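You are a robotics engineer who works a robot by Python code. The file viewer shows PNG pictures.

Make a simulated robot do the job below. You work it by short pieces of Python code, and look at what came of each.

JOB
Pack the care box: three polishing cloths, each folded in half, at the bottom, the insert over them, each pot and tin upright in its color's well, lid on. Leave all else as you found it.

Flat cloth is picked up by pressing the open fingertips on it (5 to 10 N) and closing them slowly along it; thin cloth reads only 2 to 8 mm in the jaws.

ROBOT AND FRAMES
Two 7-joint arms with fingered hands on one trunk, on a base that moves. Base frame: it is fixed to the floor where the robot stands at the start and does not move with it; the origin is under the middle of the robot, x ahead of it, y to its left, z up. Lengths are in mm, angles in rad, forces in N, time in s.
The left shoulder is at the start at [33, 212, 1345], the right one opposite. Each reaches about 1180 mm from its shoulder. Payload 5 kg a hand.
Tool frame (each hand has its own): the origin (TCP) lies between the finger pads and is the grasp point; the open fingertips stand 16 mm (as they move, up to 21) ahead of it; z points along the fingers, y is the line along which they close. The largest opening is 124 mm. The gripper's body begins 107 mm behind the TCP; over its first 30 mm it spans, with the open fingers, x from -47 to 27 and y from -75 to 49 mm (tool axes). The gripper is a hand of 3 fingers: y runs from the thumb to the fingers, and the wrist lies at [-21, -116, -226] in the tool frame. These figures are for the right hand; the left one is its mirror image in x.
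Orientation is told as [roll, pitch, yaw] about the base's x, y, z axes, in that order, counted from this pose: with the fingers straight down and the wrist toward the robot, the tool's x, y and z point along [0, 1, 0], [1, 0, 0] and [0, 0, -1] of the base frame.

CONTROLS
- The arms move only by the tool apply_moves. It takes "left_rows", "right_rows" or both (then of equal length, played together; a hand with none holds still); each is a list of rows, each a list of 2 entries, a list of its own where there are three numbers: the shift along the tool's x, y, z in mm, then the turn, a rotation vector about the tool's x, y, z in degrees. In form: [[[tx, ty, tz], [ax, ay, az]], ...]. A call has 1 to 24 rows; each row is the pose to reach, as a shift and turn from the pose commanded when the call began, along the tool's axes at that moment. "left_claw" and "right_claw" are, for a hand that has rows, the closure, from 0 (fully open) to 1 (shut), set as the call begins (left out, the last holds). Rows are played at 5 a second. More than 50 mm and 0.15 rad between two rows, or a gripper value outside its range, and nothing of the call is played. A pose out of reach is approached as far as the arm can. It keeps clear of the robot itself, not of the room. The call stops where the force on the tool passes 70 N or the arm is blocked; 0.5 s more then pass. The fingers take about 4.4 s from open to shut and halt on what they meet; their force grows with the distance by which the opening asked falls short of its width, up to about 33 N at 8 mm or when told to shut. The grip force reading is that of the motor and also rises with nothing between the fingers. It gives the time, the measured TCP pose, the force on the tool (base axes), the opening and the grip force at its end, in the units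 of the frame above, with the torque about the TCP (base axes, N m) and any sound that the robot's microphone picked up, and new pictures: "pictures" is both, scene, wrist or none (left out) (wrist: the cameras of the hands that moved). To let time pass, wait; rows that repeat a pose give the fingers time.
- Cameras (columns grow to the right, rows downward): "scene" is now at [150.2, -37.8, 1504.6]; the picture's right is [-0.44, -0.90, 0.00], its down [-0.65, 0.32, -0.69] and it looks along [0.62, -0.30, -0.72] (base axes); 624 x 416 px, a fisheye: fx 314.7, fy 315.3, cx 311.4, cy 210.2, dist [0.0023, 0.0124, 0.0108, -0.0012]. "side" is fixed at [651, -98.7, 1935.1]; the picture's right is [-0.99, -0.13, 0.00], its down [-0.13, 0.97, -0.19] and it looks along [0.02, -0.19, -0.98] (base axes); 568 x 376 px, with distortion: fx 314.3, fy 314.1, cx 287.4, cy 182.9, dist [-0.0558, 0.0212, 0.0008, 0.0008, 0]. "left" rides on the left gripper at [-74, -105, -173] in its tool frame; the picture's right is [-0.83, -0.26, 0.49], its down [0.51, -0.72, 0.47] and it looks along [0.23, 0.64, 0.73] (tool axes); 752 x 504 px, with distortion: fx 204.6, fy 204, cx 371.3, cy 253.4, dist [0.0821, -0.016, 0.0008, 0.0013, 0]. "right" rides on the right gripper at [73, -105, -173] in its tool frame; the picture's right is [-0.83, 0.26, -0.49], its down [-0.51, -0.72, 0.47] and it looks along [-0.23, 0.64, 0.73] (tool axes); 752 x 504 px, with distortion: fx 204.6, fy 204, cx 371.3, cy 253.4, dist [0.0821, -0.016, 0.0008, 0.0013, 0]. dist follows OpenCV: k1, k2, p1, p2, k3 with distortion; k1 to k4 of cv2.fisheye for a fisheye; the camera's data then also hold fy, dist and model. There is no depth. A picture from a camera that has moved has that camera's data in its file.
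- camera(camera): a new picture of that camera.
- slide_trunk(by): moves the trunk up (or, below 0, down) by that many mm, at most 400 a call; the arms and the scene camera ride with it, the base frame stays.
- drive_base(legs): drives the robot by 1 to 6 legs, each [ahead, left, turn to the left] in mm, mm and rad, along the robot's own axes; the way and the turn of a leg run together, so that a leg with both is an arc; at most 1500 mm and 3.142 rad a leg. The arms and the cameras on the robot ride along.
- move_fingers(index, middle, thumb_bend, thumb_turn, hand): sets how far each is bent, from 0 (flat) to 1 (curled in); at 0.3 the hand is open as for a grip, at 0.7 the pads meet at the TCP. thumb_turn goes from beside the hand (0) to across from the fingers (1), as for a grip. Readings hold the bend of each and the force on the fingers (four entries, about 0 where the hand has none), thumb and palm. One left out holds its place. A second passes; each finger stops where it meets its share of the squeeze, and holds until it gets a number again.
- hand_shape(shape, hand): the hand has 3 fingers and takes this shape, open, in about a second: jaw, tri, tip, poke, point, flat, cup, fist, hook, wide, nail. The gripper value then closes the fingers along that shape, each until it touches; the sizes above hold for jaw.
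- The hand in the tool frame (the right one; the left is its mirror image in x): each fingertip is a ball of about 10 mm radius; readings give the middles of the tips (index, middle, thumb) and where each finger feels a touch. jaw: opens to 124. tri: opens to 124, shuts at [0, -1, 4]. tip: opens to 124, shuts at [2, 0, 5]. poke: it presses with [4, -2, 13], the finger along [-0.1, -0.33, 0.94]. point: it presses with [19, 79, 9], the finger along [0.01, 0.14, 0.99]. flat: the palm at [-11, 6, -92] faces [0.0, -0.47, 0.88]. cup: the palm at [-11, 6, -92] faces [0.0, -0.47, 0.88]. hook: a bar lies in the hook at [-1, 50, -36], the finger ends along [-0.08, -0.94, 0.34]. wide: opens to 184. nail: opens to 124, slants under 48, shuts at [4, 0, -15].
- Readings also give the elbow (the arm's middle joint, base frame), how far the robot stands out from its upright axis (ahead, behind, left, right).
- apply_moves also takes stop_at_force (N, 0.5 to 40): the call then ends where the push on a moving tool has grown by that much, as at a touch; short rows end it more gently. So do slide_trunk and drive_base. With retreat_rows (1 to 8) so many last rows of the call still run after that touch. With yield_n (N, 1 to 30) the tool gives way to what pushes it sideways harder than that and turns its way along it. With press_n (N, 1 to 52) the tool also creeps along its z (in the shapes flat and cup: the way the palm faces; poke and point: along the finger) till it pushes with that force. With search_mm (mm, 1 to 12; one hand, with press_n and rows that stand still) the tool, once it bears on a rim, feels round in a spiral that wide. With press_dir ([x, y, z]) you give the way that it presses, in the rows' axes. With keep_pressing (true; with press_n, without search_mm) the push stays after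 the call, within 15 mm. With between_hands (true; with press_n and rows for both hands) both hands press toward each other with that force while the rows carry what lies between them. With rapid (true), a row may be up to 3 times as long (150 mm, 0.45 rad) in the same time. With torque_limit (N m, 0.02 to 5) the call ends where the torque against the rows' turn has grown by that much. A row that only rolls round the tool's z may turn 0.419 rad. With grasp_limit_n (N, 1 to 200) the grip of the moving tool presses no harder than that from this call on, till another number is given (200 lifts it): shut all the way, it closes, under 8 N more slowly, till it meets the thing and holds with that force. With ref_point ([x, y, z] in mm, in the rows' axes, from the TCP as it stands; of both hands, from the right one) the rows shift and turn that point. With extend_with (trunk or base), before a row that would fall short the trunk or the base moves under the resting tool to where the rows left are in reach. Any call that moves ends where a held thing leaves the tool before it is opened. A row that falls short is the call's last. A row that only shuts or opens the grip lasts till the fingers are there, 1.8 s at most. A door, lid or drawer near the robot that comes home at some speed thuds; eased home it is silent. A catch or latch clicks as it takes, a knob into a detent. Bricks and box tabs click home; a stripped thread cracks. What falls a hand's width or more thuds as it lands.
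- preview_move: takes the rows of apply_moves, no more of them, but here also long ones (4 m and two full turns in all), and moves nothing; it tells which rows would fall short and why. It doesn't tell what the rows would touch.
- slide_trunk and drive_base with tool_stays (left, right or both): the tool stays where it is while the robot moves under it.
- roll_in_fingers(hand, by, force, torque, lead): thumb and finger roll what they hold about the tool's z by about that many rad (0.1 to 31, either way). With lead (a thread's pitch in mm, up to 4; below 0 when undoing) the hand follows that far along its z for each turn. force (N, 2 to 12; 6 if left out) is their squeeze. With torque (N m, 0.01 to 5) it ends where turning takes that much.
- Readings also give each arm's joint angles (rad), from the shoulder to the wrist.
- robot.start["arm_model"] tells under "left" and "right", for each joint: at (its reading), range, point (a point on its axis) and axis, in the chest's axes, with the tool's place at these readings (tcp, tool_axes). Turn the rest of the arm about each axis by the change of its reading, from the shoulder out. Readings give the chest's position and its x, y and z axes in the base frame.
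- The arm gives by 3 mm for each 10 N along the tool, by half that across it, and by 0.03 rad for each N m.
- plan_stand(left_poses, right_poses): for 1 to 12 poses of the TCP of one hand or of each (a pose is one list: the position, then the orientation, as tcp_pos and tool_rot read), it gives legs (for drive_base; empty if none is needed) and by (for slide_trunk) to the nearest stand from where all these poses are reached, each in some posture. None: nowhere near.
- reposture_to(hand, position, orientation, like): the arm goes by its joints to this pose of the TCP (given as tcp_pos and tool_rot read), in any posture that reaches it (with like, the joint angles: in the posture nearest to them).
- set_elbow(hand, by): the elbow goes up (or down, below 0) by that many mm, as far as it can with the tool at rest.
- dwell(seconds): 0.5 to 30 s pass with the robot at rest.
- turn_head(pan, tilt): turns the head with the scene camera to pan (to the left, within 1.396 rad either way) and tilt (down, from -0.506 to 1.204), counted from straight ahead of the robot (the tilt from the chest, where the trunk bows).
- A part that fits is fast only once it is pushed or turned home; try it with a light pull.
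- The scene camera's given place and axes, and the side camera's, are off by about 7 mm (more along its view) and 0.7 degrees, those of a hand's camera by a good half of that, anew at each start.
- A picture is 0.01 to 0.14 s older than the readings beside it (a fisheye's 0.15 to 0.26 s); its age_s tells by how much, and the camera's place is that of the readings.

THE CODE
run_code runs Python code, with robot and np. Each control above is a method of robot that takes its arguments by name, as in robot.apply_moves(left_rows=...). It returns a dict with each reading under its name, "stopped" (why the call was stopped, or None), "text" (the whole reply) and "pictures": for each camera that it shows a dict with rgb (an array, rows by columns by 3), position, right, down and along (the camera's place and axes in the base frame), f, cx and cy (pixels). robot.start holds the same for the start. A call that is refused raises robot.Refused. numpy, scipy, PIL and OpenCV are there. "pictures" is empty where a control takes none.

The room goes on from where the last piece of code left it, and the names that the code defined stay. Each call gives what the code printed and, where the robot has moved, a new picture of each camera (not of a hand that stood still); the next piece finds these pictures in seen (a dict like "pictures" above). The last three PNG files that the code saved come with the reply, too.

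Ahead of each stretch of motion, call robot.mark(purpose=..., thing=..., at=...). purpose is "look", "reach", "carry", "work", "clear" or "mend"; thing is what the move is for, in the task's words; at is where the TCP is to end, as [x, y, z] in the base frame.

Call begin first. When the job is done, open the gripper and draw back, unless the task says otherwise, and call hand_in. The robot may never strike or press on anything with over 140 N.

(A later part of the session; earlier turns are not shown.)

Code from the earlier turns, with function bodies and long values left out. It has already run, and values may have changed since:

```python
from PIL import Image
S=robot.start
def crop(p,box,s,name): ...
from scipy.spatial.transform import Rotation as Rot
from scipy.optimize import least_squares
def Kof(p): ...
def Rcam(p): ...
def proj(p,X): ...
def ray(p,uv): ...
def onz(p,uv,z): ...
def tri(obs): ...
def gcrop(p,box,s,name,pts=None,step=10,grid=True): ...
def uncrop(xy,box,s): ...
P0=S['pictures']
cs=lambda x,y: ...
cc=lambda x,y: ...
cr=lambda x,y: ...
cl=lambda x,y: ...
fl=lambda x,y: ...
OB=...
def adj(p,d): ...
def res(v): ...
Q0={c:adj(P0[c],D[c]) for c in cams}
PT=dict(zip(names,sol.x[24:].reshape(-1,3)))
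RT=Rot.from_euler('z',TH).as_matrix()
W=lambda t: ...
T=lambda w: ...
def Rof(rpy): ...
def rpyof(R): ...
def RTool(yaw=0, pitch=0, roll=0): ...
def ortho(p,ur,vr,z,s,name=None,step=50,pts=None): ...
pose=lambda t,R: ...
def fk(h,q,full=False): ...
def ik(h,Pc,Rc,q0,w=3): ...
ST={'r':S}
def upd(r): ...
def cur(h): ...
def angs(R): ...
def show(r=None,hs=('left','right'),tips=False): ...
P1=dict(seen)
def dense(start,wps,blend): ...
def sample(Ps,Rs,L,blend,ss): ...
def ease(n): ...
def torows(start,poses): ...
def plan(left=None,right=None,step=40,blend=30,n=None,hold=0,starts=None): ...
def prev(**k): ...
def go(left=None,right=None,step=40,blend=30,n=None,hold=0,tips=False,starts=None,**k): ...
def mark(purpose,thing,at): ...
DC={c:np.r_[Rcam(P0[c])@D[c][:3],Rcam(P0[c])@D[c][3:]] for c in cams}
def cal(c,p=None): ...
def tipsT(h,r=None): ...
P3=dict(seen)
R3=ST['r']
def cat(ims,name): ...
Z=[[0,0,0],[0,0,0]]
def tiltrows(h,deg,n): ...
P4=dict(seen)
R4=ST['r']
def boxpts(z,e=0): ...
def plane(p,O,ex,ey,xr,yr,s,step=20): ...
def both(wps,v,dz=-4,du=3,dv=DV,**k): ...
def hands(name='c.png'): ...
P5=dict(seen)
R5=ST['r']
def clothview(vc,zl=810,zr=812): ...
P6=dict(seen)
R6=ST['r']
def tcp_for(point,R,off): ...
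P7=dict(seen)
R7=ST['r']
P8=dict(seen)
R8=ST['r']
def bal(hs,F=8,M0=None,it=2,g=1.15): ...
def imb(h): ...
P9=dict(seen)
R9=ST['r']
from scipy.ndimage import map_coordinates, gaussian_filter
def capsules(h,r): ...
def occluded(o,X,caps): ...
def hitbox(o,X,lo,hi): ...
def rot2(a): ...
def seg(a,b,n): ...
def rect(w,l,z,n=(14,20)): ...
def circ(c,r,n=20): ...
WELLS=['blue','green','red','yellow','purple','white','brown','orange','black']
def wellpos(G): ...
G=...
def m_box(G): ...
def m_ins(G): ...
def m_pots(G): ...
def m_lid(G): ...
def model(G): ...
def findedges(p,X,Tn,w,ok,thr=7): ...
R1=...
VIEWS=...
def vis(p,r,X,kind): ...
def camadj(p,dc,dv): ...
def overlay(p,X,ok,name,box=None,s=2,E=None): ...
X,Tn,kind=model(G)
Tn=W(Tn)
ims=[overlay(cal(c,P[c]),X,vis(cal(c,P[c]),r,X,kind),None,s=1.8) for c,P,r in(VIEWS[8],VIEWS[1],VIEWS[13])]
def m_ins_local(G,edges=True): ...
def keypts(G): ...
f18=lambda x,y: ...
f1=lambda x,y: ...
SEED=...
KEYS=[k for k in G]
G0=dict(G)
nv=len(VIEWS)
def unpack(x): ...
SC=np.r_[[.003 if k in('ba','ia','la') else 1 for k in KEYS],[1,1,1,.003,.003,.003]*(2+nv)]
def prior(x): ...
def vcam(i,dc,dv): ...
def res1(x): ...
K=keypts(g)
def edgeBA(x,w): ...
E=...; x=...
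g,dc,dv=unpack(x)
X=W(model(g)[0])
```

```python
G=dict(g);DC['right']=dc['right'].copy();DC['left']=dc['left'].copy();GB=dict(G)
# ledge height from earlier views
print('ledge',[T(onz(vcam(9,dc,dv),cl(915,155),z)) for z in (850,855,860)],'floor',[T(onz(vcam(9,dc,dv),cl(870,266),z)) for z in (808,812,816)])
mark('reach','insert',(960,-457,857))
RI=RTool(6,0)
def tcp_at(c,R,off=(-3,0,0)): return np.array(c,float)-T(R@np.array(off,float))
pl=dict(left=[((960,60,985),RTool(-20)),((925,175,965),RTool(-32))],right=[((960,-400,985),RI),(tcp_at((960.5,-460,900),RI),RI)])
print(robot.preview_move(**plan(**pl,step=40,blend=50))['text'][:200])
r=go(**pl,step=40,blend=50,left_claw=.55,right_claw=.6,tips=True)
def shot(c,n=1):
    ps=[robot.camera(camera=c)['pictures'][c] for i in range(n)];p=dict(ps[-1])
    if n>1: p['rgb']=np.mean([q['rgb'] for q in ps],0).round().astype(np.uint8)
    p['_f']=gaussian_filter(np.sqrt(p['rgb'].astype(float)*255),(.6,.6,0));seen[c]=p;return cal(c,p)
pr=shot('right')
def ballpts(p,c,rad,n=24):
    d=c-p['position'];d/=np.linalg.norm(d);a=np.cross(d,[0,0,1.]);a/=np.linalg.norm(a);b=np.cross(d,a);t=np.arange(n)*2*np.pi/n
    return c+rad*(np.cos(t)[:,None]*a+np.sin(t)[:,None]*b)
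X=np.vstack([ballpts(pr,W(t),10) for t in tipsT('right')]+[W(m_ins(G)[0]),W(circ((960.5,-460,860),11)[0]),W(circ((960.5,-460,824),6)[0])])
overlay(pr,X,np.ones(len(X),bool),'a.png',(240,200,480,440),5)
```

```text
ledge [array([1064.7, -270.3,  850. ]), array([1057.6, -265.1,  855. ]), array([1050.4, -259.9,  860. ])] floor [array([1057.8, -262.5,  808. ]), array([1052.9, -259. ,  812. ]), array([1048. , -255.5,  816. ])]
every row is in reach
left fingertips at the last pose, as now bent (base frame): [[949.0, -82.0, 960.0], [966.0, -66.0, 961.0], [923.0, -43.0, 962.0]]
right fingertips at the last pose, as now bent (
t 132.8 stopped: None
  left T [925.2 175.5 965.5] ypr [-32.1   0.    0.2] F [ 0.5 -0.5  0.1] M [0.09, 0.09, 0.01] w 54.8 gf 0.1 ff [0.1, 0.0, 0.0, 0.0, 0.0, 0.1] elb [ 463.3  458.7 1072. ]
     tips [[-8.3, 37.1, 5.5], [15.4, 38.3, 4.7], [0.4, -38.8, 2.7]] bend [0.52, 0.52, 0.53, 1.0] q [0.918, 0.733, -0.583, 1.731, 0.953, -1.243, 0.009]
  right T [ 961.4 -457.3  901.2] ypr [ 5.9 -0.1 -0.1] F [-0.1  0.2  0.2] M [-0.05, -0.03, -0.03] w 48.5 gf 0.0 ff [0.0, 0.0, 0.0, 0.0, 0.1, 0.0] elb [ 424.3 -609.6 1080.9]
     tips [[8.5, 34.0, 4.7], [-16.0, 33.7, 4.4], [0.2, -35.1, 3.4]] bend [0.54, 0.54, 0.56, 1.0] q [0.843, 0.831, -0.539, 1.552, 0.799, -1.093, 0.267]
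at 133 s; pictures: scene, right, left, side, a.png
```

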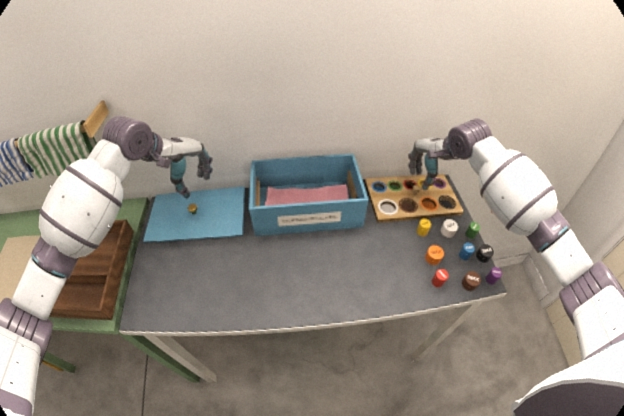

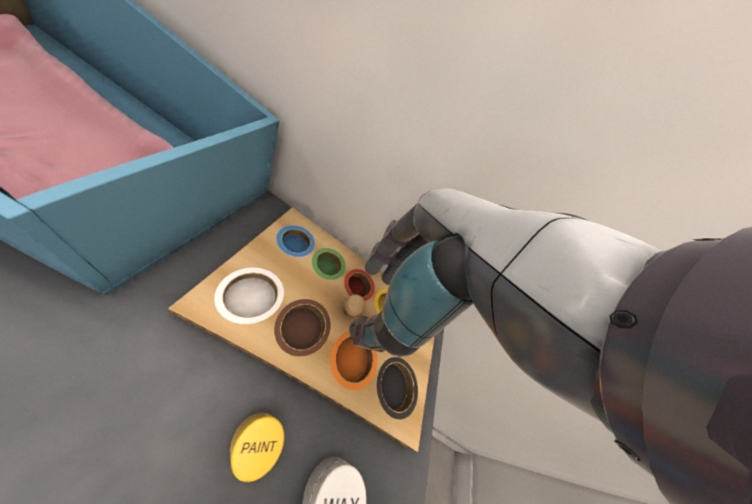

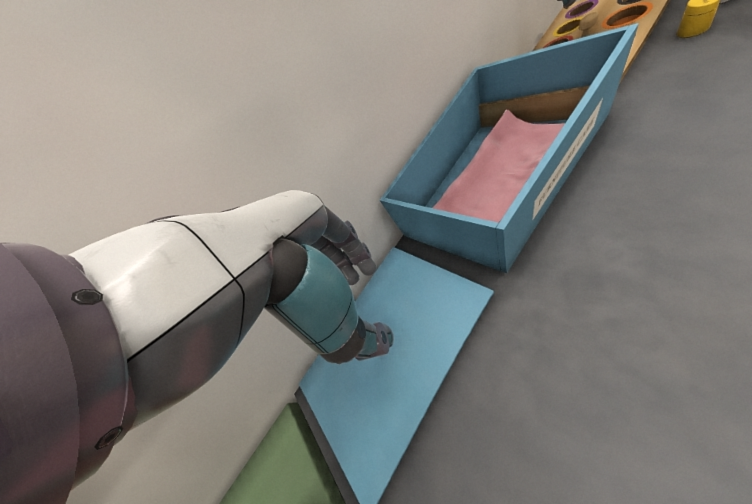

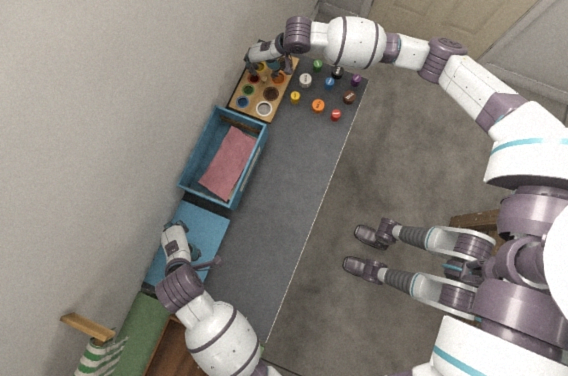

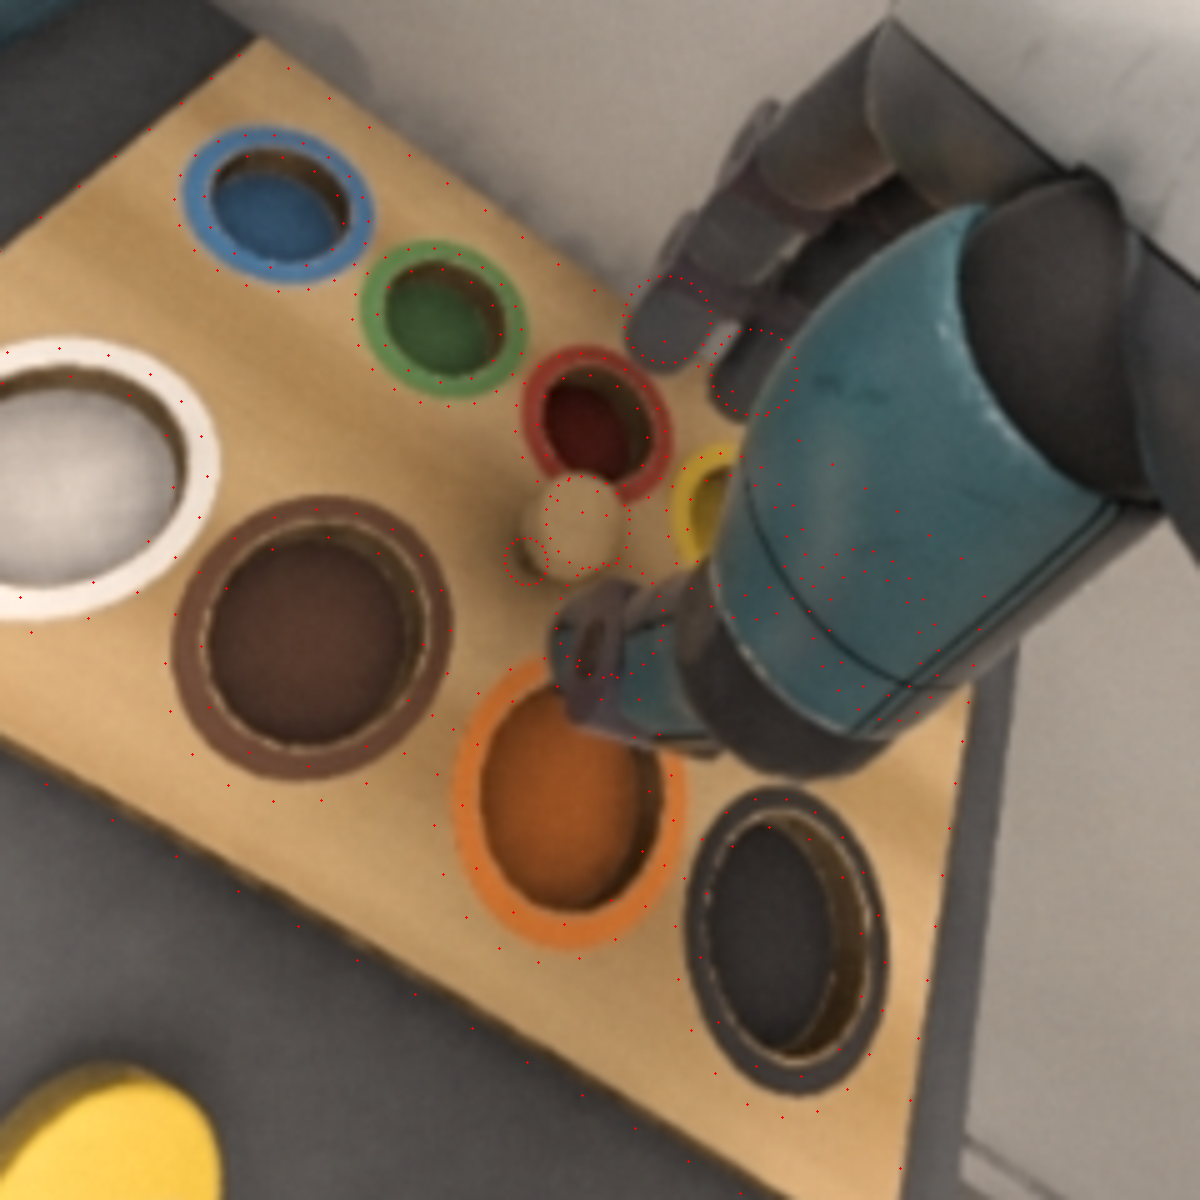

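```python
shot('left');PA=dict(seen);RA=ST['r']
VIEWS+=[('right',PA,RA),('left',PA,RA)]
f5=lambda x,y:uncrop((x,y),(240,200),5)
SEED[17]=dict(wblue=f5(279,203),wgreen=f5(444,317),wred=f5(596,424),wbrown=f5(314,635),worange=f5(572,799),wblack=f5(786,939),wwhite=f1(249,295),iBL=f5(258,36),iFL=f1(168,308),iFR=f1(418,450),bBR=f1(280,121),yellow=f1(258,446))
SEED[18]=dict(bBL=f1(380,200),bFL=f1(503,230),bFR=f1(638,24),bBR=f1(476,68),lFR=f1(493,291),lBR=f1(393,248),lBL=f1(299,387))
SEED[7]={'lBL':SEED[7]['lBL']}
nv=len(VIEWS);SC=np.r_[SC,[1,1,1,.003,.003,.003]*2];x=np.r_[x,np.zeros(12)]
x1=least_squares(res1,x,loss='soft_l1',x_scale=SC,max_nfev=25).x
g,dc,dv=unpack(x1);K=keypts(g)
for i in(17,18,8,3): print(i,T(dv[i][:3]),np.degrees(dv[i][3:]).round(2).tolist(),{n:(proj(vcam(i,dc,dv),W(K[n]))[0]-uv).round(1).tolist() for n,uv in SEED[i].items()})
print({k:round(float(v),4 if k[-1]=='a' else 1) for k,v in g.items()})
ortho(pr,(860,1070),(-630,-290),824,3.8,'a.png',step=20)
```

```text
17 [-1.9  1.3 -0. ] [0.0, 0.07, 0.12] {'wblue': [-0.1, -0.1], 'wgreen': [-0.1, -0.3], 'wred': [0.0, -0.5], 'wbrown': [0.9, 1.2], 'worange': [-1.8, -1.1], 'wblack': [0.6, 0.2], 'wwhite': [-0.4, 0.4], 'iBL': [-0.0, 0.2], 'iFL': [0.0, -0.7], 'iFR': [0.1, -0.2], 'bBR': [-0.3, 0.3], 'yellow': [0.2, 0.5]}
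18 [-0.4 -0.2  1.5] [-0.05, 0.05, -0.04] {'bBL': [0.5, 0.3], 'bFL': [-0.3, -0.5], 'bFR': [0.1, -0.3], 'bBR': [-0.1, -0.0], 'lFR': [-0.4, 0.5], 'lBR': [0.6, -0.1], 'lBL': [-0.2, 0.1]}
8 [ 0.6 -0.3 -0.9] [0.0, 0.11, 0.14] {'bFL': [0.6, 0.2], 'bFR': [-0.4, -0.4], 'bBL': [0.4, 0.4], 'wblue': [0.1, 1.2], 'wgreen': [0.7, -0.7], 'wred': [0.7, -0.9], 'wpurple': [0.1, 0.0], 'wwhite': [-0.6, 0.0], 'wbrown': [0.8, 2.7], 'iBR': [-0.9, -0.6], 'lFR': [-3.2, -0.5], 'lBL': [-0.2, 0.2]}
3 [-1.3  0.7  2.2] [0.06, 0.06, -0.0] {'bBL': [-0.2, -0.8], 'iFR': [0.6, 1.9], 'orange': [1.5, -0.1], 'white': [-0.3, 0.9], 'yellow': [2.5, -0.7], 'green': [-0.1, 0.0], 'wblack': [-0.0, 0.1], 'worange': [-1.4, -0.5], 'wbrown': [-1.7, -0.1], 'wpurple': [-1.5, 0.2]}
{'bu': 963.2, 'bv': -117.1, 'ba': -0.0062, 'bW': 191.9, 'bL': 306.1, 'bt': 7.0, 'bz': 919.9, 'iu': 961.8, 'iv': -458.0, 'ia': 0.0004, 'iW': 172.5, 'iL': 287.1, 'iz': 823.8, 'wb': 43.2, 'wf': -45.9, 'sb': 53.6, 'sf': 68.0, 'rb': 25.0, 'rf': 31.0, 'pr': 16.5, 'tr': 22.5, 'pz': 843.3, 'tz': 835.6, 'lu': 964.0, 'lv': 229.4, 'la': -0.0022, 'lW': 190.2, 'lL': 310.2, 'lz': 817.2, 'blue_u': 726.5, 'blue_v': -543.5, 'green_u': 794.0, 'green_v': -594.6, 'red_u': 659.1, 'red_v': -432.2, 'yellow_u': 826.1, 'yellow_v': -440.9, 'purple_u': 636.0, 'purple_v': -595.6, 'white_u': 814.1, 'white_v': -522.1, 'brown_u': 635.3, 'brown_v': -520.3, 'orange_u': 731.7, 'orange_v': -441.9, 'black_u': 713.9, 'black_v': -603.2, 'hb': 18.0, 'hf': 24.0}
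at 133 s; pictures: a.png
```

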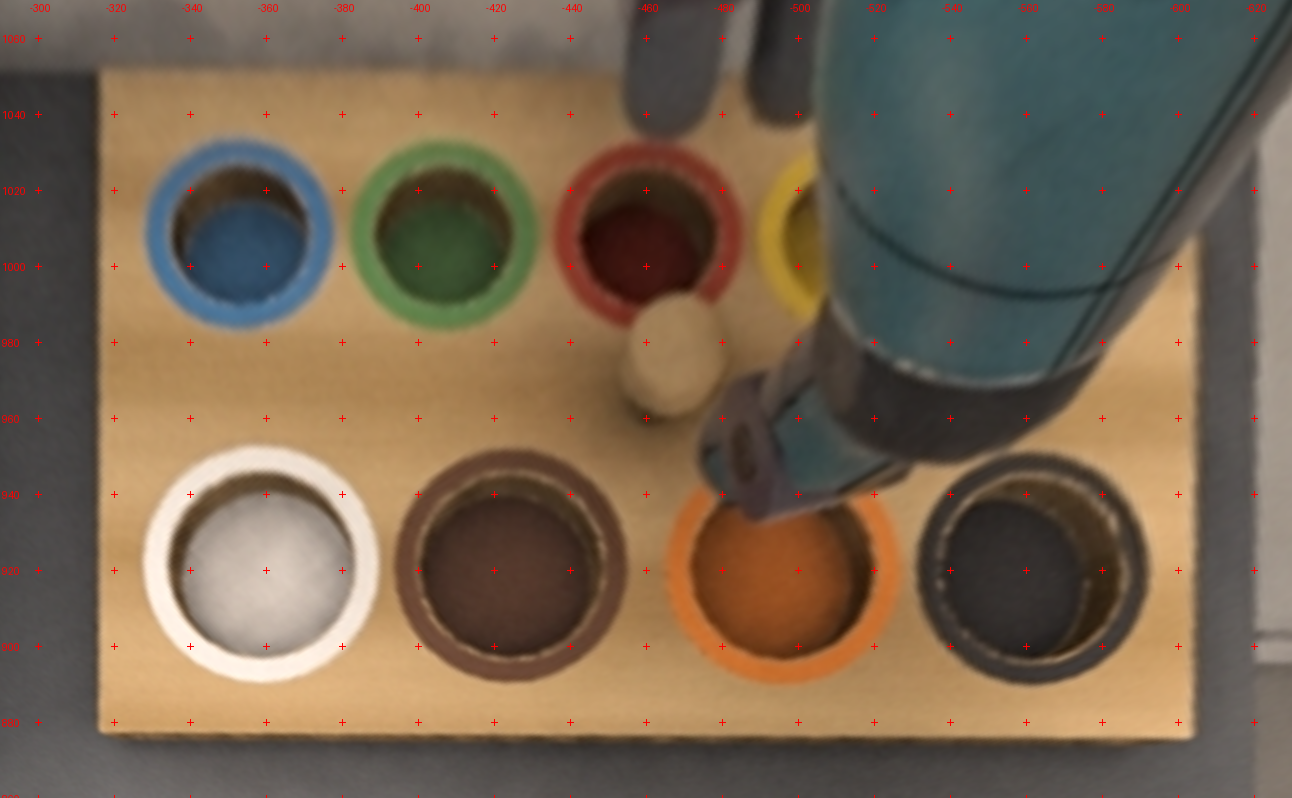

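```python
def wellpos(G):
    return {**{n:np.array([G['wb'],G['sb']*(2-i),0]) for i,n in enumerate(WELLS[:5])},**{n:np.array([G['wf'],v,0]) for n,v in zip(WELLS[5:],(G['sf'],G['sg'],-G['sg'],-G['sf']))}}
g,dc,dv=unpack(x);g=dict(g);g['sf']=101.5;g['sg']=35.8;g['lv']=229.;g['lL']=309.;G0['sf']=101.5;G0['sg']=35.8;G0['lL']=308
KEYS=list(g);x=np.r_[[g[k] for k in KEYS],dc['right'],dc['left'],dv.ravel()]
SC=np.r_[[.003 if k in('ba','ia','la') else 1 for k in KEYS],[1,1,1,.003,.003,.003]*(2+nv)]
keep={k:g[k] for k in('bt','rb','rf','pr','tr','hb','hf')}
x=least_squares(res1,x,loss='soft_l1',x_scale=SC,max_nfev=25).x
for k,v_ in keep.items(): x[KEYS.index(k)]=v_
for w in(2.5,2,1.5,1.5): x,E=edgeBA(x,w)
g,dc,dv=unpack(x)
print({k:round(float(v),4 if k[-1]=='a' else 1) for k,v in g.items()});print({c:(dc[c][:3],np.degrees(dc[c][3:]).round(2).tolist()) for c in dc})
for i in range(nv): print(i,VIEWS[i][0],T(dv[i][:3]),np.degrees(T(dv[i][3:])).round(2).tolist())
G=dict(g);DC['right']=dc['right'].copy();DC['left']=dc['left'].copy();GB=dict(G)
pr=vcam(17,dc,dv);pr0=cal('right',PA['right'])
X=np.vstack([W(m_ins(G)[0]),W(circ((G['iu'],G['iv'],858),11)[0]),W(circ((G['iu'],G['iv'],G['iz']),6)[0])])
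overlay(pr,X,np.ones(len(X),bool),'a.png',(200,200,440,440),5)
X=np.vstack([ballpts(pr0,W(t),10) for t in tipsT('right')])
overlay(pr0,X,np.ones(len(X),bool),'b.png',(330,240,420,360),8)
```

```text
2.5 3109 0.15 [84, 343, 67, 144, 301, 114, 299, 25, 288, 131, 77, 68, 158, 163, 176, 26, 157, 302, 186]
2 3345 0.15 [88, 333, 70, 135, 331, 110, 319, 28, 317, 129, 81, 90, 208, 158, 202, 29, 205, 333, 179]
1.5 3381 0.15 [76, 330, 70, 130, 342, 110, 333, 27, 331, 131, 81, 94, 212, 155, 203, 29, 208, 333, 186]
1.5 3380 0.15 [76, 329, 70, 131, 342, 110, 334, 27, 331, 131, 80, 94, 211, 155, 203, 29, 208, 333, 186]
{'bu': 962.5, 'bv': -117.5, 'ba': -0.0048, 'bW': 194.2, 'bL': 308.5, 'bt': 7.9, 'bz': 919.6, 'iu': 960.3, 'iv': -460.5, 'ia': -0.0057, 'iW': 173.9, 'iL': 288.6, 'iz': 823.6, 'wb': 44.4, 'wf': -42.4, 'sb': 53.6, 'sf': 101.3, 'rb': 24.6, 'rf': 30.7, 'pr': 16.7, 'tr': 22.7, 'pz': 846.6, 'tz': 836.6, 'lu': 964.5, 'lv': 226.9, 'la': -0.0033, 'lW': 194.9, 'lL': 309.4, 'lz': 816.2, 'blue_u': 726.1, 'blue_v': -546.0, 'green_u': 794.9, 'green_v': -598.7, 'red_u': 658.5, 'red_v': -433.0, 'yellow_u': 825.6, 'yellow_v': -442.3, 'purple_u': 635.8, 'purple_v': -598.5, 'white_u': 816.3, 'white_v': -526.5, 'brown_u': 635.8, 'brown_v': -523.6, 'orange_u': 733.0, 'orange_v': -444.7, 'black_u': 714.0, 'black_v': -606.6, 'hb': 17.8, 'hf': 23.9, 'sg': 35.8}
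{'right': (array([ 1. ,  3.2, -0.4]), [-0.42, -0.08, -0.53]), 'left': (array([-3.3, -0.1,  0.6]), [0.1, -0.05, -0.3])}
0 right [ 1.9 -1.   1.2] [-0.11, -0.15, -0.03]
1 right [-0.1 -0.4  1.8] [-0.1, -0.13, -0.1]
2 right [-0.6  0.6 -0.2] [-0.04, 0.06, 0.03]
3 right [ 0.9  0.1 -0.5] [-0.0, 0.08, 0.05]
4 right [-0.3 -0.8 -0.5] [0.04, 0.05, 0.07]
5 right [-0.7  0.7 -0.2] [-0.02, 0.01, 0.0]
6 right [-0.5 -0.7 -0.7] [0.03, 0.05, 0.07]
7 right [ 0.7  0.1 -0.3] [-0.02, 0.06, 0.02]
8 right [-0.4 -0.5 -0.8] [0.02, 0.04, 0.05]
9 left [ 1.3  0.3 -0.9] [-0.07, 0.06, 0.05]
10 left [0.1 0.5 0.5] [0.06, -0.05, 0.0]
11 left [ 0.6  0.  -0.4] [0.0, 0.01, 0.02]
12 left [-0.7  0.2 -0.2] [-0.05, 0.03, -0.01]
13 left [ 0.6  0.4 -0.7] [0.03, 0.05, 0.05]
14 left [-0.8  0.1 -0.3] [-0.05, 0.01, -0.01]
15 left [1.4 0.4 1.8] [0.03, -0.13, 0.02]
16 left [-0.4  0.1 -0.2] [-0.07, 0.02, -0.01]
17 right [-2.1  0.3 -0.3] [0.02, 0.09, -0.09]
18 left [-0.8  0.4  1.1] [-0.02, -0.08, -0.04]
at 133 s; pictures: a.png, b.png
```

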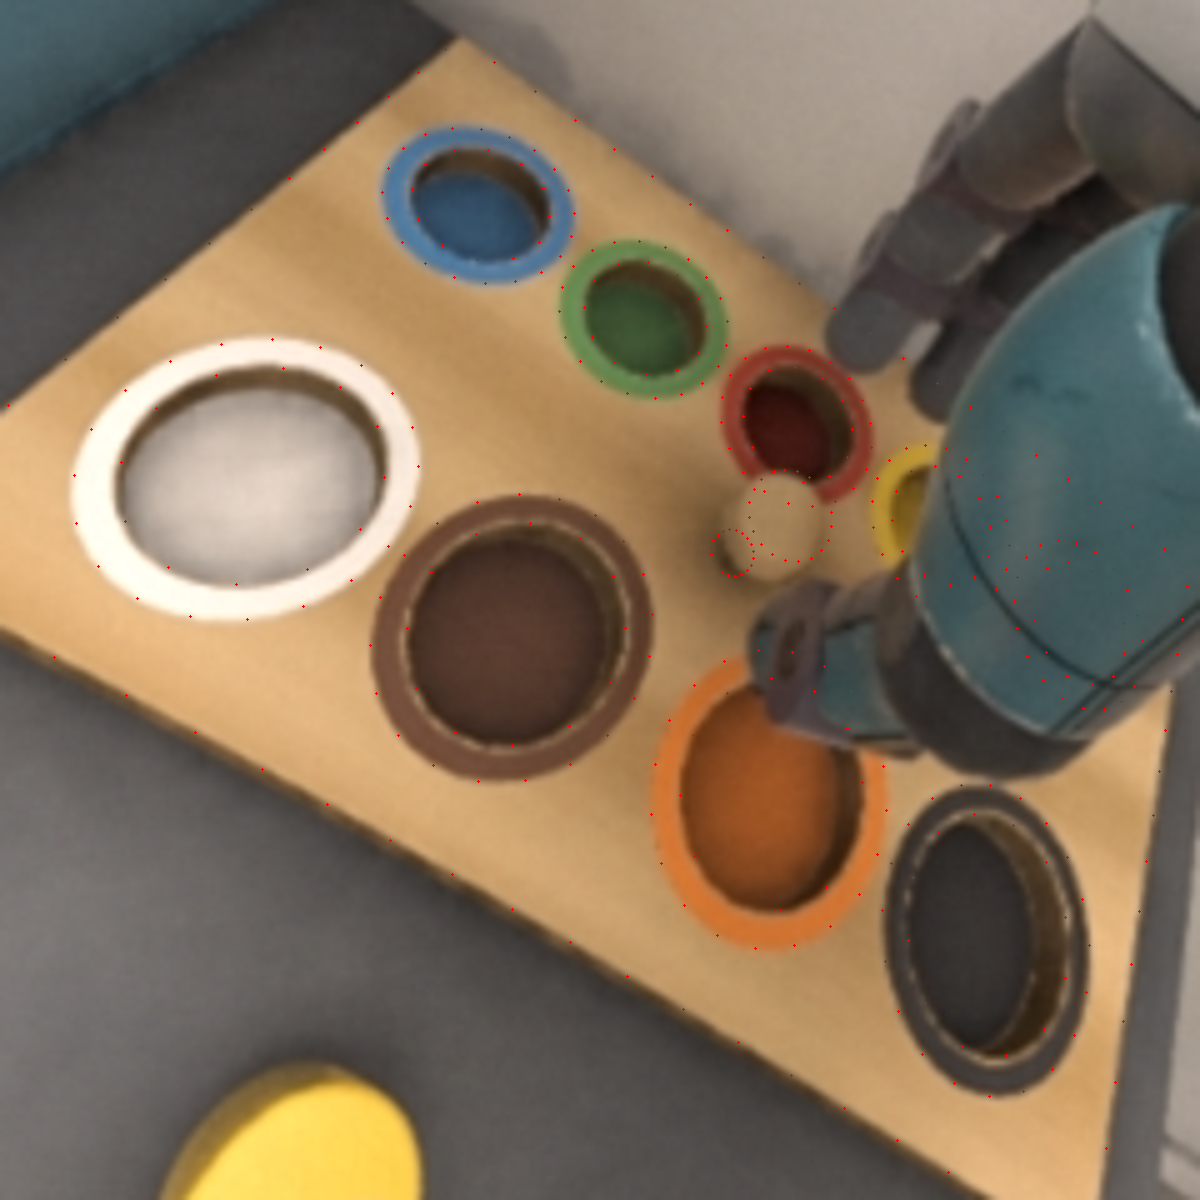

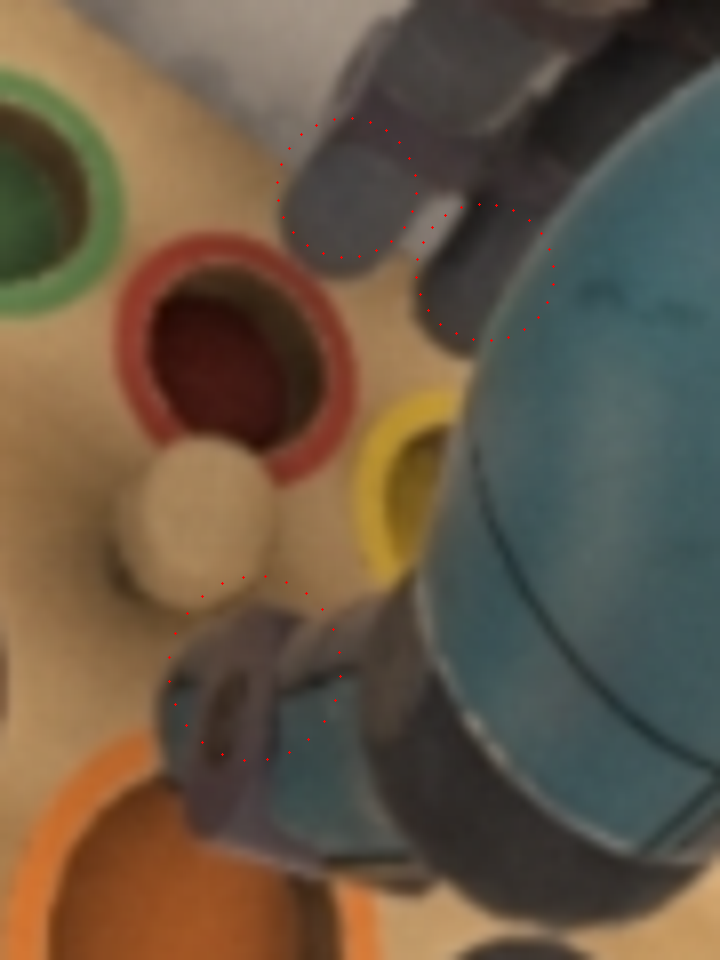

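```python
r=go(right=[((964.5,-457.3,856),RI)],step=18,right_claw=.68)
r=upd(robot.apply_moves(right_rows=[Z],right_claw=1,grasp_limit_n=22));show(hs=['right'],tips=True)
pr=shot('right');crop(pr,(300,220,460,380),6,'a.png')
print(r['text'][-900:])
```

```text
t 134.0 stopped: None
  right T [ 964.1 -457.5  856.6] ypr [ 5.9  0.1 -0.2] F [-0.2  0.1  0.1] M [-0.03, -0.04, -0.02] w 40.3 gf 0.0 ff [0.0, 0.0, 0.0, 0.0, 0.1, 0.1] elb [ 423.1 -601.7 1070.1]
t 135.9 stopped: None
  right T [ 963.8 -457.5  856.9] ypr [ 5.9  0.  -0.1] F [-0.2  0.3  0.5] M [-0.0, -0.1, -0.04] w 10.9 gf 22.1 ff [13.8, 8.5, 0.0, 0.1, 18.6, 0.1] elb [ 423.  -601.6 1068.9]
     tips [[7.7, 13.7, 5.6], [-15.1, 15.0, 4.8], [0.5, -15.6, 3.1]] bend [0.67, 0.66, 0.66, 1.0] q [0.824, 0.808, -0.569, 1.492, 0.78, -1.021, 0.255]
: [-0.002, 0.0, -0.149]
right_ft_force: [-0.1, 0.3, 0.5]
right_mean force: [0.25, 0.34, 0.23]
right_wrist_torque: [-0.03, -0.1, -0.04]
right_grip_width: 10.9
right_gripper_force: 22.1
right_shape: jaw
right_bend: [0.67, 0.66, 0.66, 1.0]
right_finger forces: [13.8, 8.5, 0.0, 0.1, 18.6, 0.1]
right_fingertips: [[7.7, 13.7, 5.6], [-15.1, 15.0, 4.8], [0.5, -15.6, 3.1]]
right_touch: [[3.3, 8.9, 6.6], [-11.0, 10.0, 6.1], [-0.9, -9.2, 4.9]]
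right_joint angles: [0.824, 0.808, -0.569, 1.492, 0.78, -1.021, 0.255]
right_elbow: [260.0, -687.9, 1068.9]
right joints allow a turn about the tool's z of: [1.92, -2.094]
trunk travel left (down, up): [-528.0, 36.0]
robot x, y, heading: [160.8, -100.7, -0.258]
stands out: [850.0, 260.0, 610.0, 640.0]
chest position: [172.9, -103.9, 1349.1]
chest axes: [[0.9363, -0.2415, -0.2549], [0.2498, 0.9683, 0.0], [0.2469, -0.0637, 0.967]]
head pan, tilt: [-0.099, 0.85]
at 136 s; pictures: scene, right, side, a.png
```

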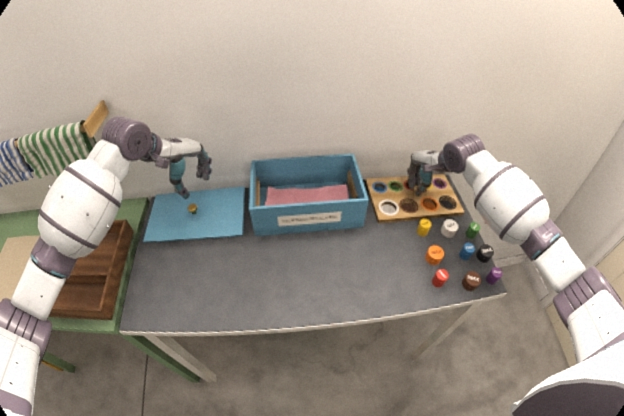

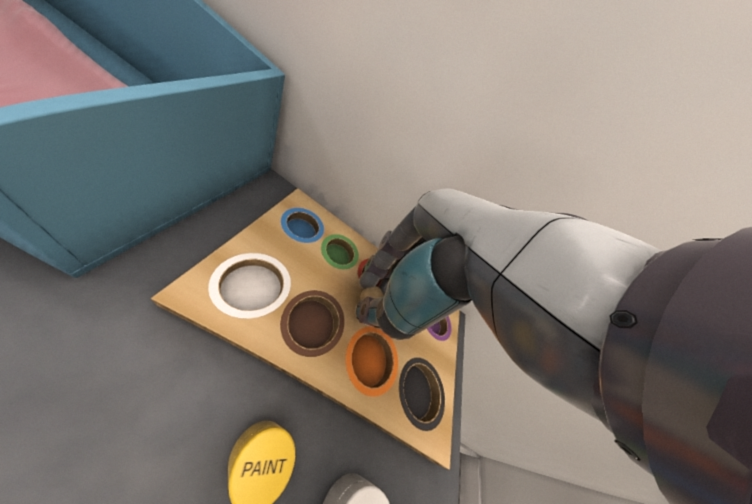

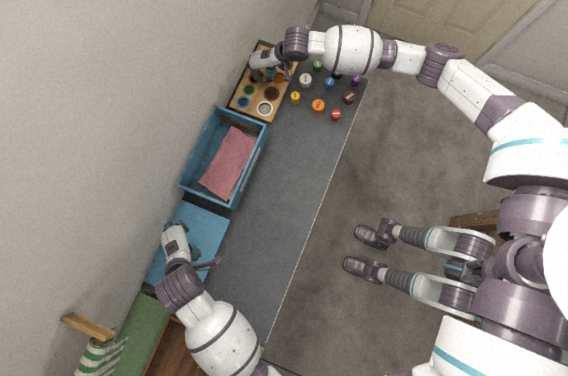

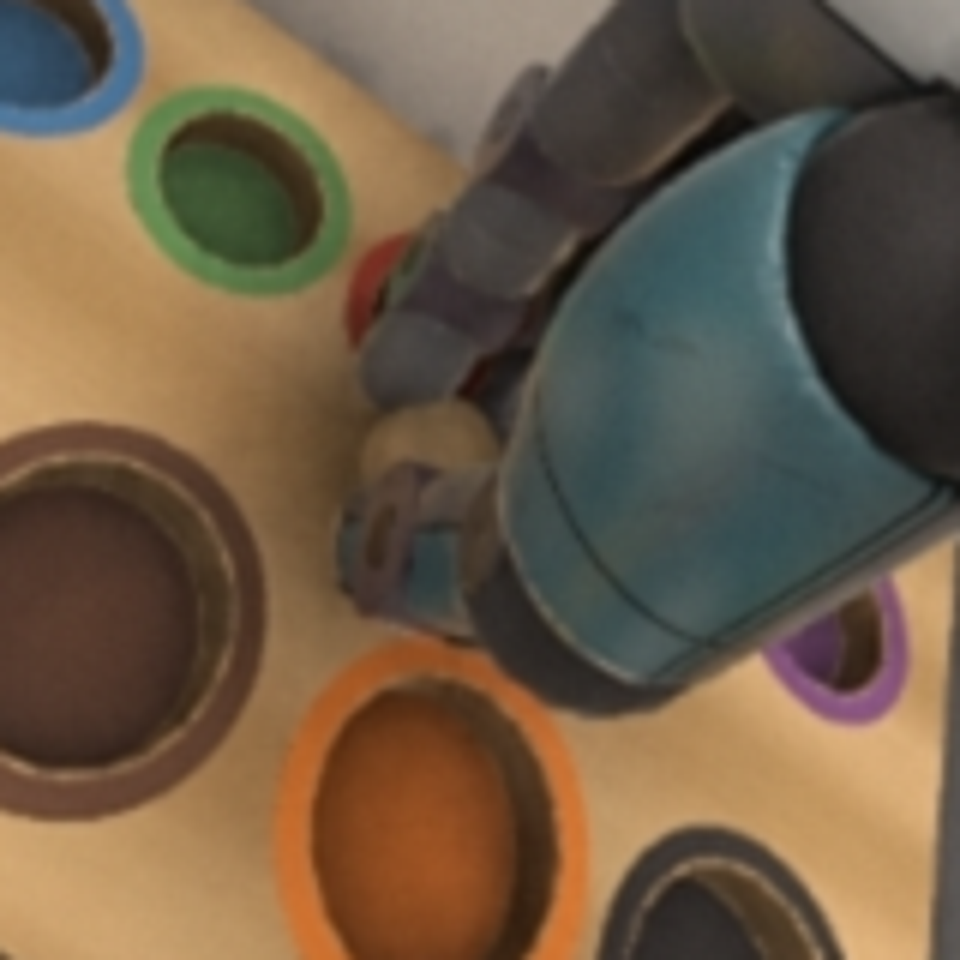

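```python
def fitpose(p,loc,t0,R0_,maskfn,ws=(4,3,2,1.5,1.2),sig=(8,8,8,.05,.05,.05),name=None,box=None,s=2.4,thr=7):
    # loc: (points,tangents) in object frame; pose in table axes
    P_,Tn_=loc;d=np.zeros(6);sig=np.array(sig,float)
    def pts(d): R=Rot.from_rotvec(d[3:]).as_matrix()@R0_;return W(P_@R.T+t0+d[:3]),W(Tn_@R.T)
    for w in ws:
        X,Tn=pts(d);ok,uv,nn=findedges(p,X,Tn,w,maskfn(p,X),thr)
        if ok.sum()<6: print('few edges');break
        c=max(.5,w/3)
        def f(d):
            e=((proj(p,pts(d)[0][ok])-uv[ok])*nn[ok]).sum(1);return np.r_[np.sign(e)*np.sqrt(np.log1p((e/c)**2))*c/.5,d/sig]
        d=least_squares(f,d,x_scale=[1,1,1,.003,.003,.003]).x
    X=pts(d)[0];e=((proj(p,X[ok])-uv[ok])*nn[ok]).sum(1)
    if name: overlay(p,X,ok,name,box,s)
    return t0+d[:3],Rot.from_rotvec(d[3:]).as_matrix()@R0_,(int(ok.sum()),round(float(np.median(abs(e))),2),round(float((abs(e)<.6).mean()),2))
def handmask(p,X): r=ST['r'];return ~occluded(np.array(p['position']),X,capsules('left',r)+capsules('right',r))
def eul(R): return Rot.from_matrix(R).as_euler('ZYX',degrees=True).round(2).tolist()
def toolT(h): p,R=cur(h);return p,RT.T@R
t,R,q=fitpose(pr,m_ins_local(G),np.array([G['iu']+2,G['iv'],G['iz']]),rot2(G['ia']),handmask);print(t,eul(R),q)
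p,Rh=toolT('right');INH=(Rh.T@(t-p),Rh.T@R);print('in hand',INH[0])
mark('carry','insert',(962,-117,908))
r=go(right=[((962,-457.5,900),RI),((955,-455,990),RI)],step=18,tips=True)
pr=shot('right');p,Rh=toolT('right')
t,R,q=fitpose(pr,m_ins_local(G),p+Rh@INH[0],Rh@INH[1],handmask,name='a.png',box=(100,150,520,504),s=3);print(t,eul(R),q,'in hand',Rh.T@(t-p))
```

```text
[ 961.2 -462.1  823.8] [0.02, 0.06, 0.1] (238, 0.18, 0.96)
in hand [-4.2 -3.  33.1]
t 137.1 stopped: stopped in row 4 (right hand): the held thing left the tool; the commanded pose is now the measured one
  right T [ 962.2 -457.   904.5] ypr [ 5.9  0.1 -0.2] F [-0.6  0.6 -0.1] M [-0.11, -0.07, -0.05] w 0.0 gf 9.4 ff [0.1, 0.1, 0.1, 0.0, 0.0, 0.0] elb [ 425.5 -611.3 1084.1]
     tips [[9.0, 8.6, 5.4], [-14.7, 7.4, 5.9], [-0.3, -10.1, 4.1]] bend [0.7, 0.7, 0.7, 1.0] q [0.855, 0.834, -0.55, 1.553, 0.805, -1.096, 0.272]
[ 956.3 -463.4  869.4] [-1.67, 7.19, 1.42] (49, 0.45, 0.65) in hand [-5.7 -6.5 35.2]
at 137 s; pictures: scene, right, side, a.png
```

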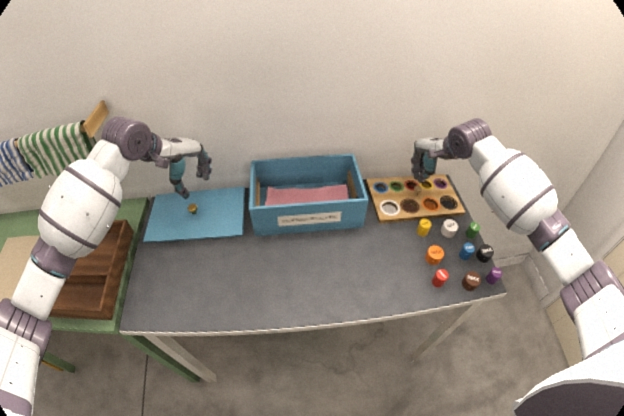

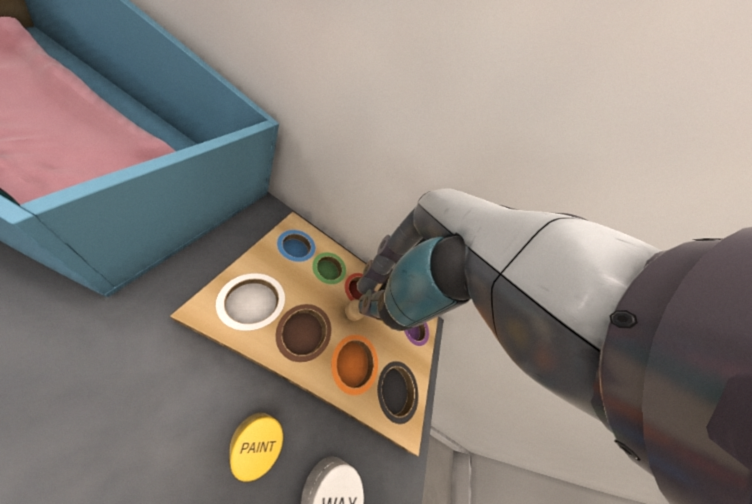

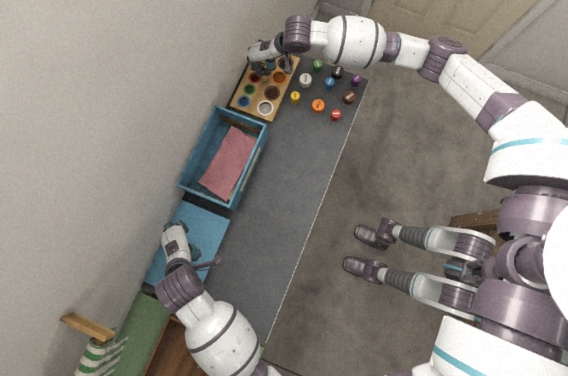

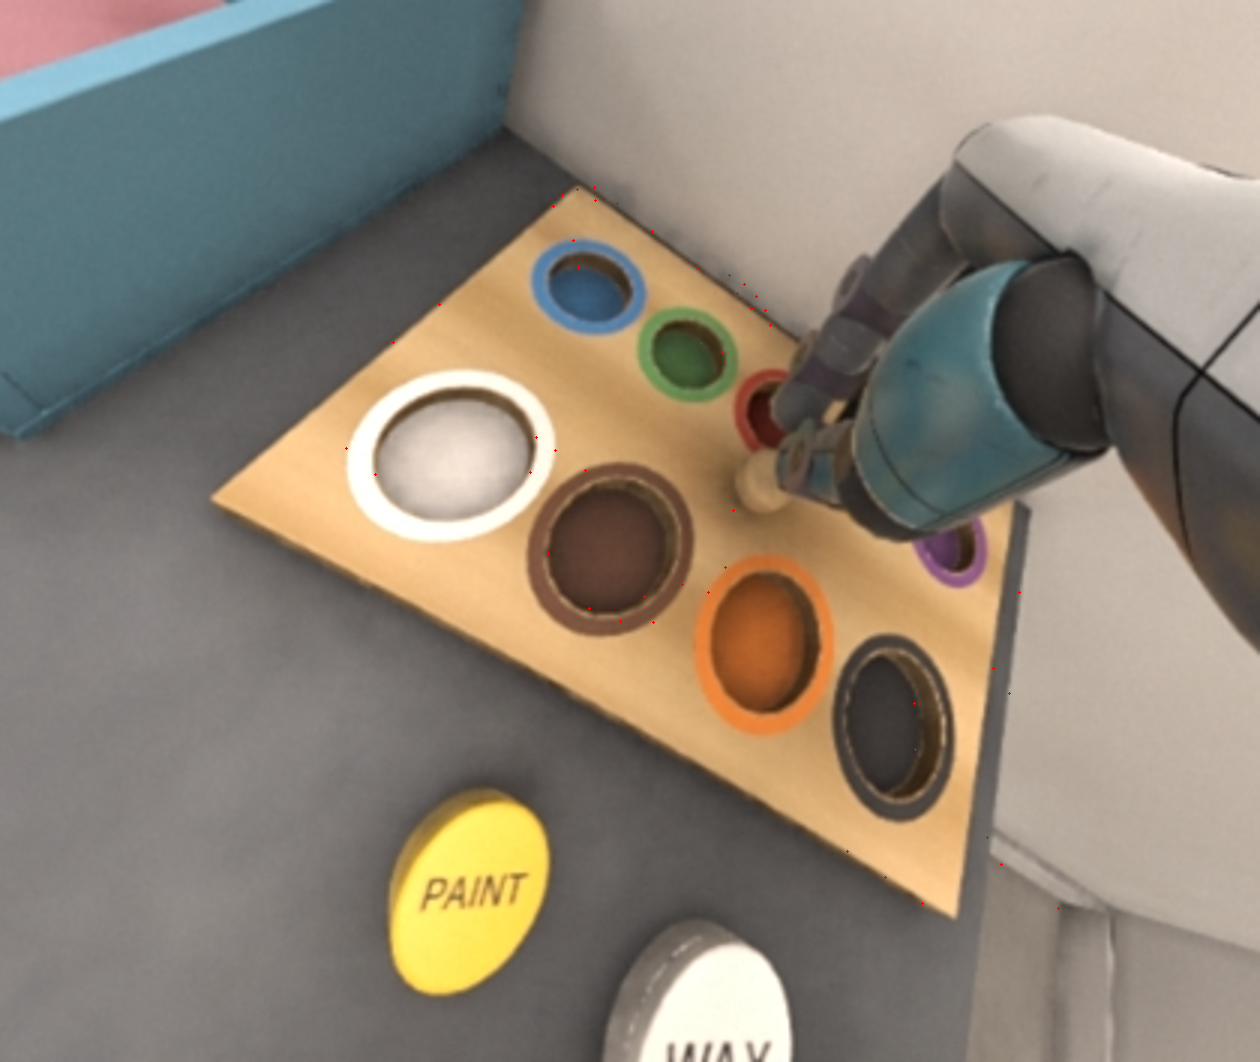

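```python
print([l for l in ST['r']['text'].split('\n') if not l.startswith(('left_','right_'))])
t,R,q=fitpose(pr,m_ins_local(G),np.array([G['iu'],G['iv']-4,G['iz']]),rot2(G['ia']),handmask,ws=(5,4,3,2,1.5,1.2));print(t,eul(R),q);INS=(t,R)
ims=[]
for i in(16,8,1,3):
    p=vcam(i,dc,dv);O=W((G['iu'],G['iv'],G['iz']));d=O-p['position'];ex=np.cross(d,[0,0,1.]);ex/=np.linalg.norm(ex)
    print(i,np.degrees(np.arctan2(-d[2],np.hypot(d[0],d[1]))))
    ims.append(plane(p,O,ex,np.array([0,0,-1.]),(-22,22),(-55,15),7.5,step=10))
cat(ims,'a.png')
```

```text
['time: 137.1', "right joints allow a turn about the tool's z of: [1.745, -2.967]", 'trunk travel left (down, up): [-528.0, 36.0]', 'robot x, y, heading: [160.8, -100.7, -0.258]', 'stands out: [840.0, 260.0, 610.0, 650.0]', 'chest position: [172.9, -103.7, 1349.1]', 'chest axes: [[0.9363, -0.2415, -0.2551], [0.2497, 0.9683, -0.0001], [0.247, -0.0636, 0.9669]]', 'head pan, tilt: [-0.099, 0.85]', 'stopped in row 4 (right hand): the held thing left the tool; the commanded pose is now the measured one']
[ 960.1 -465.3  823.9] [0.07, 0.17, 0.18] (262, 0.18, 0.96)
16 39.568878462275094
8 44.02996687490978
1 36.42345617340033
3 38.1401441230403
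at 137 s; pictures: a.png
```

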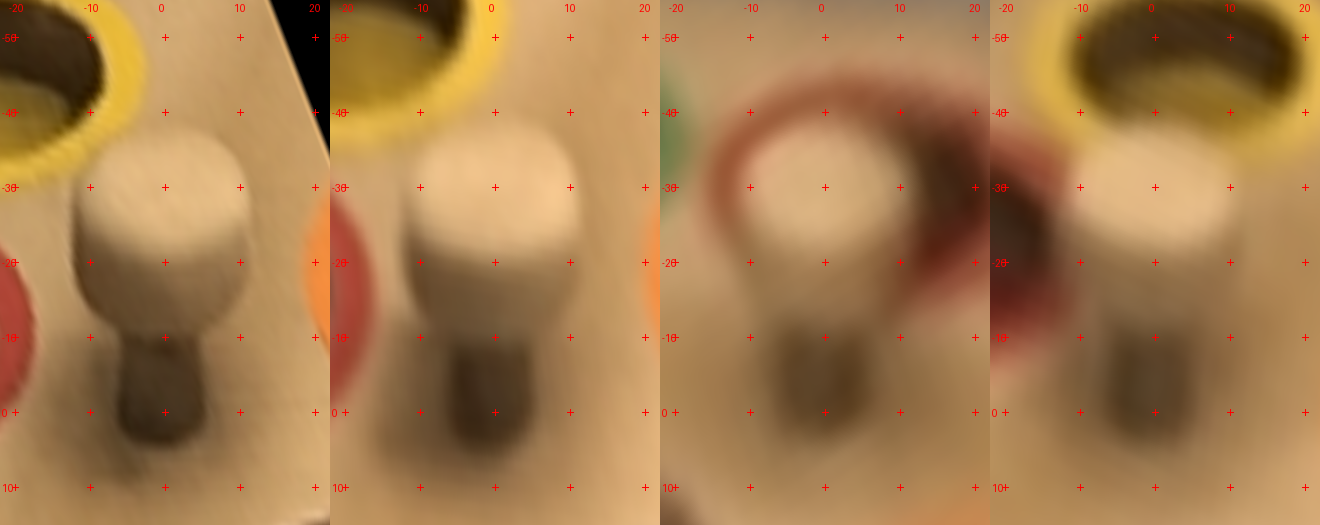

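```python
mark('mend','insert',(964,-461,846))
tg=tcp_at((INS[0][0],INS[0][1],846),RI,(-3.7,-4.7,0));print(tg)
p,Rr=cur('right')
ps=[(np.r_[p[:2]+(tg[:2]-p[:2])*min(1,(i+1)/4),z],RI) for i,z in enumerate((902,898,893,887,879,869,859,851,847,846))]
r=upd(robot.apply_moves(right_rows=torows((p,Rr),ps),right_claw=.68));show(hs=['right'])
r=upd(robot.apply_moves(right_rows=[Z],right_claw=1,grasp_limit_n=22));show(hs=['right'],tips=True);print(r['right_touch'])
pr=shot('right');crop(pr,(300,220,460,380),6,'a.png')
t,R,q=fitpose(pr,m_ins_local(G),INS[0],INS[1],handmask);print(t,eul(R),q)
p,Rh=toolT('right');INH=(Rh.T@(t-p),Rh.T@R);print('in hand',INH[0])
```

```text
[ 964.4 -461.1  846. ]
t 139.5 stopped: None
  right T [ 964.7 -461.4  845.7] ypr [ 5.9  0.1 -0.1] F [-0.   0.2  0.2] M [-0.04, -0.0, -0.02] w 39.7 gf 0.1 ff [0.1, 0.0, 0.1, 0.0, 0.0, 0.0] elb [ 421.2 -599.1 1065. ]
t 142.2 stopped: None
  right T [ 965.  -461.5  845.5] ypr [ 5.9  0.1 -0.1] F [ 0.   0.6 -0.1] M [-0.1, 0.02, -0.04] w 12.2 gf 14.7 ff [8.3, 8.4, 0.0, 0.0, 15.3, 0.1] elb [ 421.2 -599.1 1065. ]
     tips [[8.3, 9.2, 2.9], [-16.4, 14.7, 4.9], [1.0, -10.4, 1.4]] bend [0.71, 0.67, 0.66, 1.0] q [0.813, 0.798, -0.562, 1.471, 0.78, -1.005, 0.237]
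[[5.3, 11.2, -2.6], [-10.9, 11.1, 1.8], [0.5, -8.5, 0.1]]
[ 960.8 -466.4  826.6] [1.04, -0.02, 1.31] (108, 0.46, 0.58)
in hand [-4.5 -4.6 18.9]
at 142 s; pictures: scene, right, side, a.png
```

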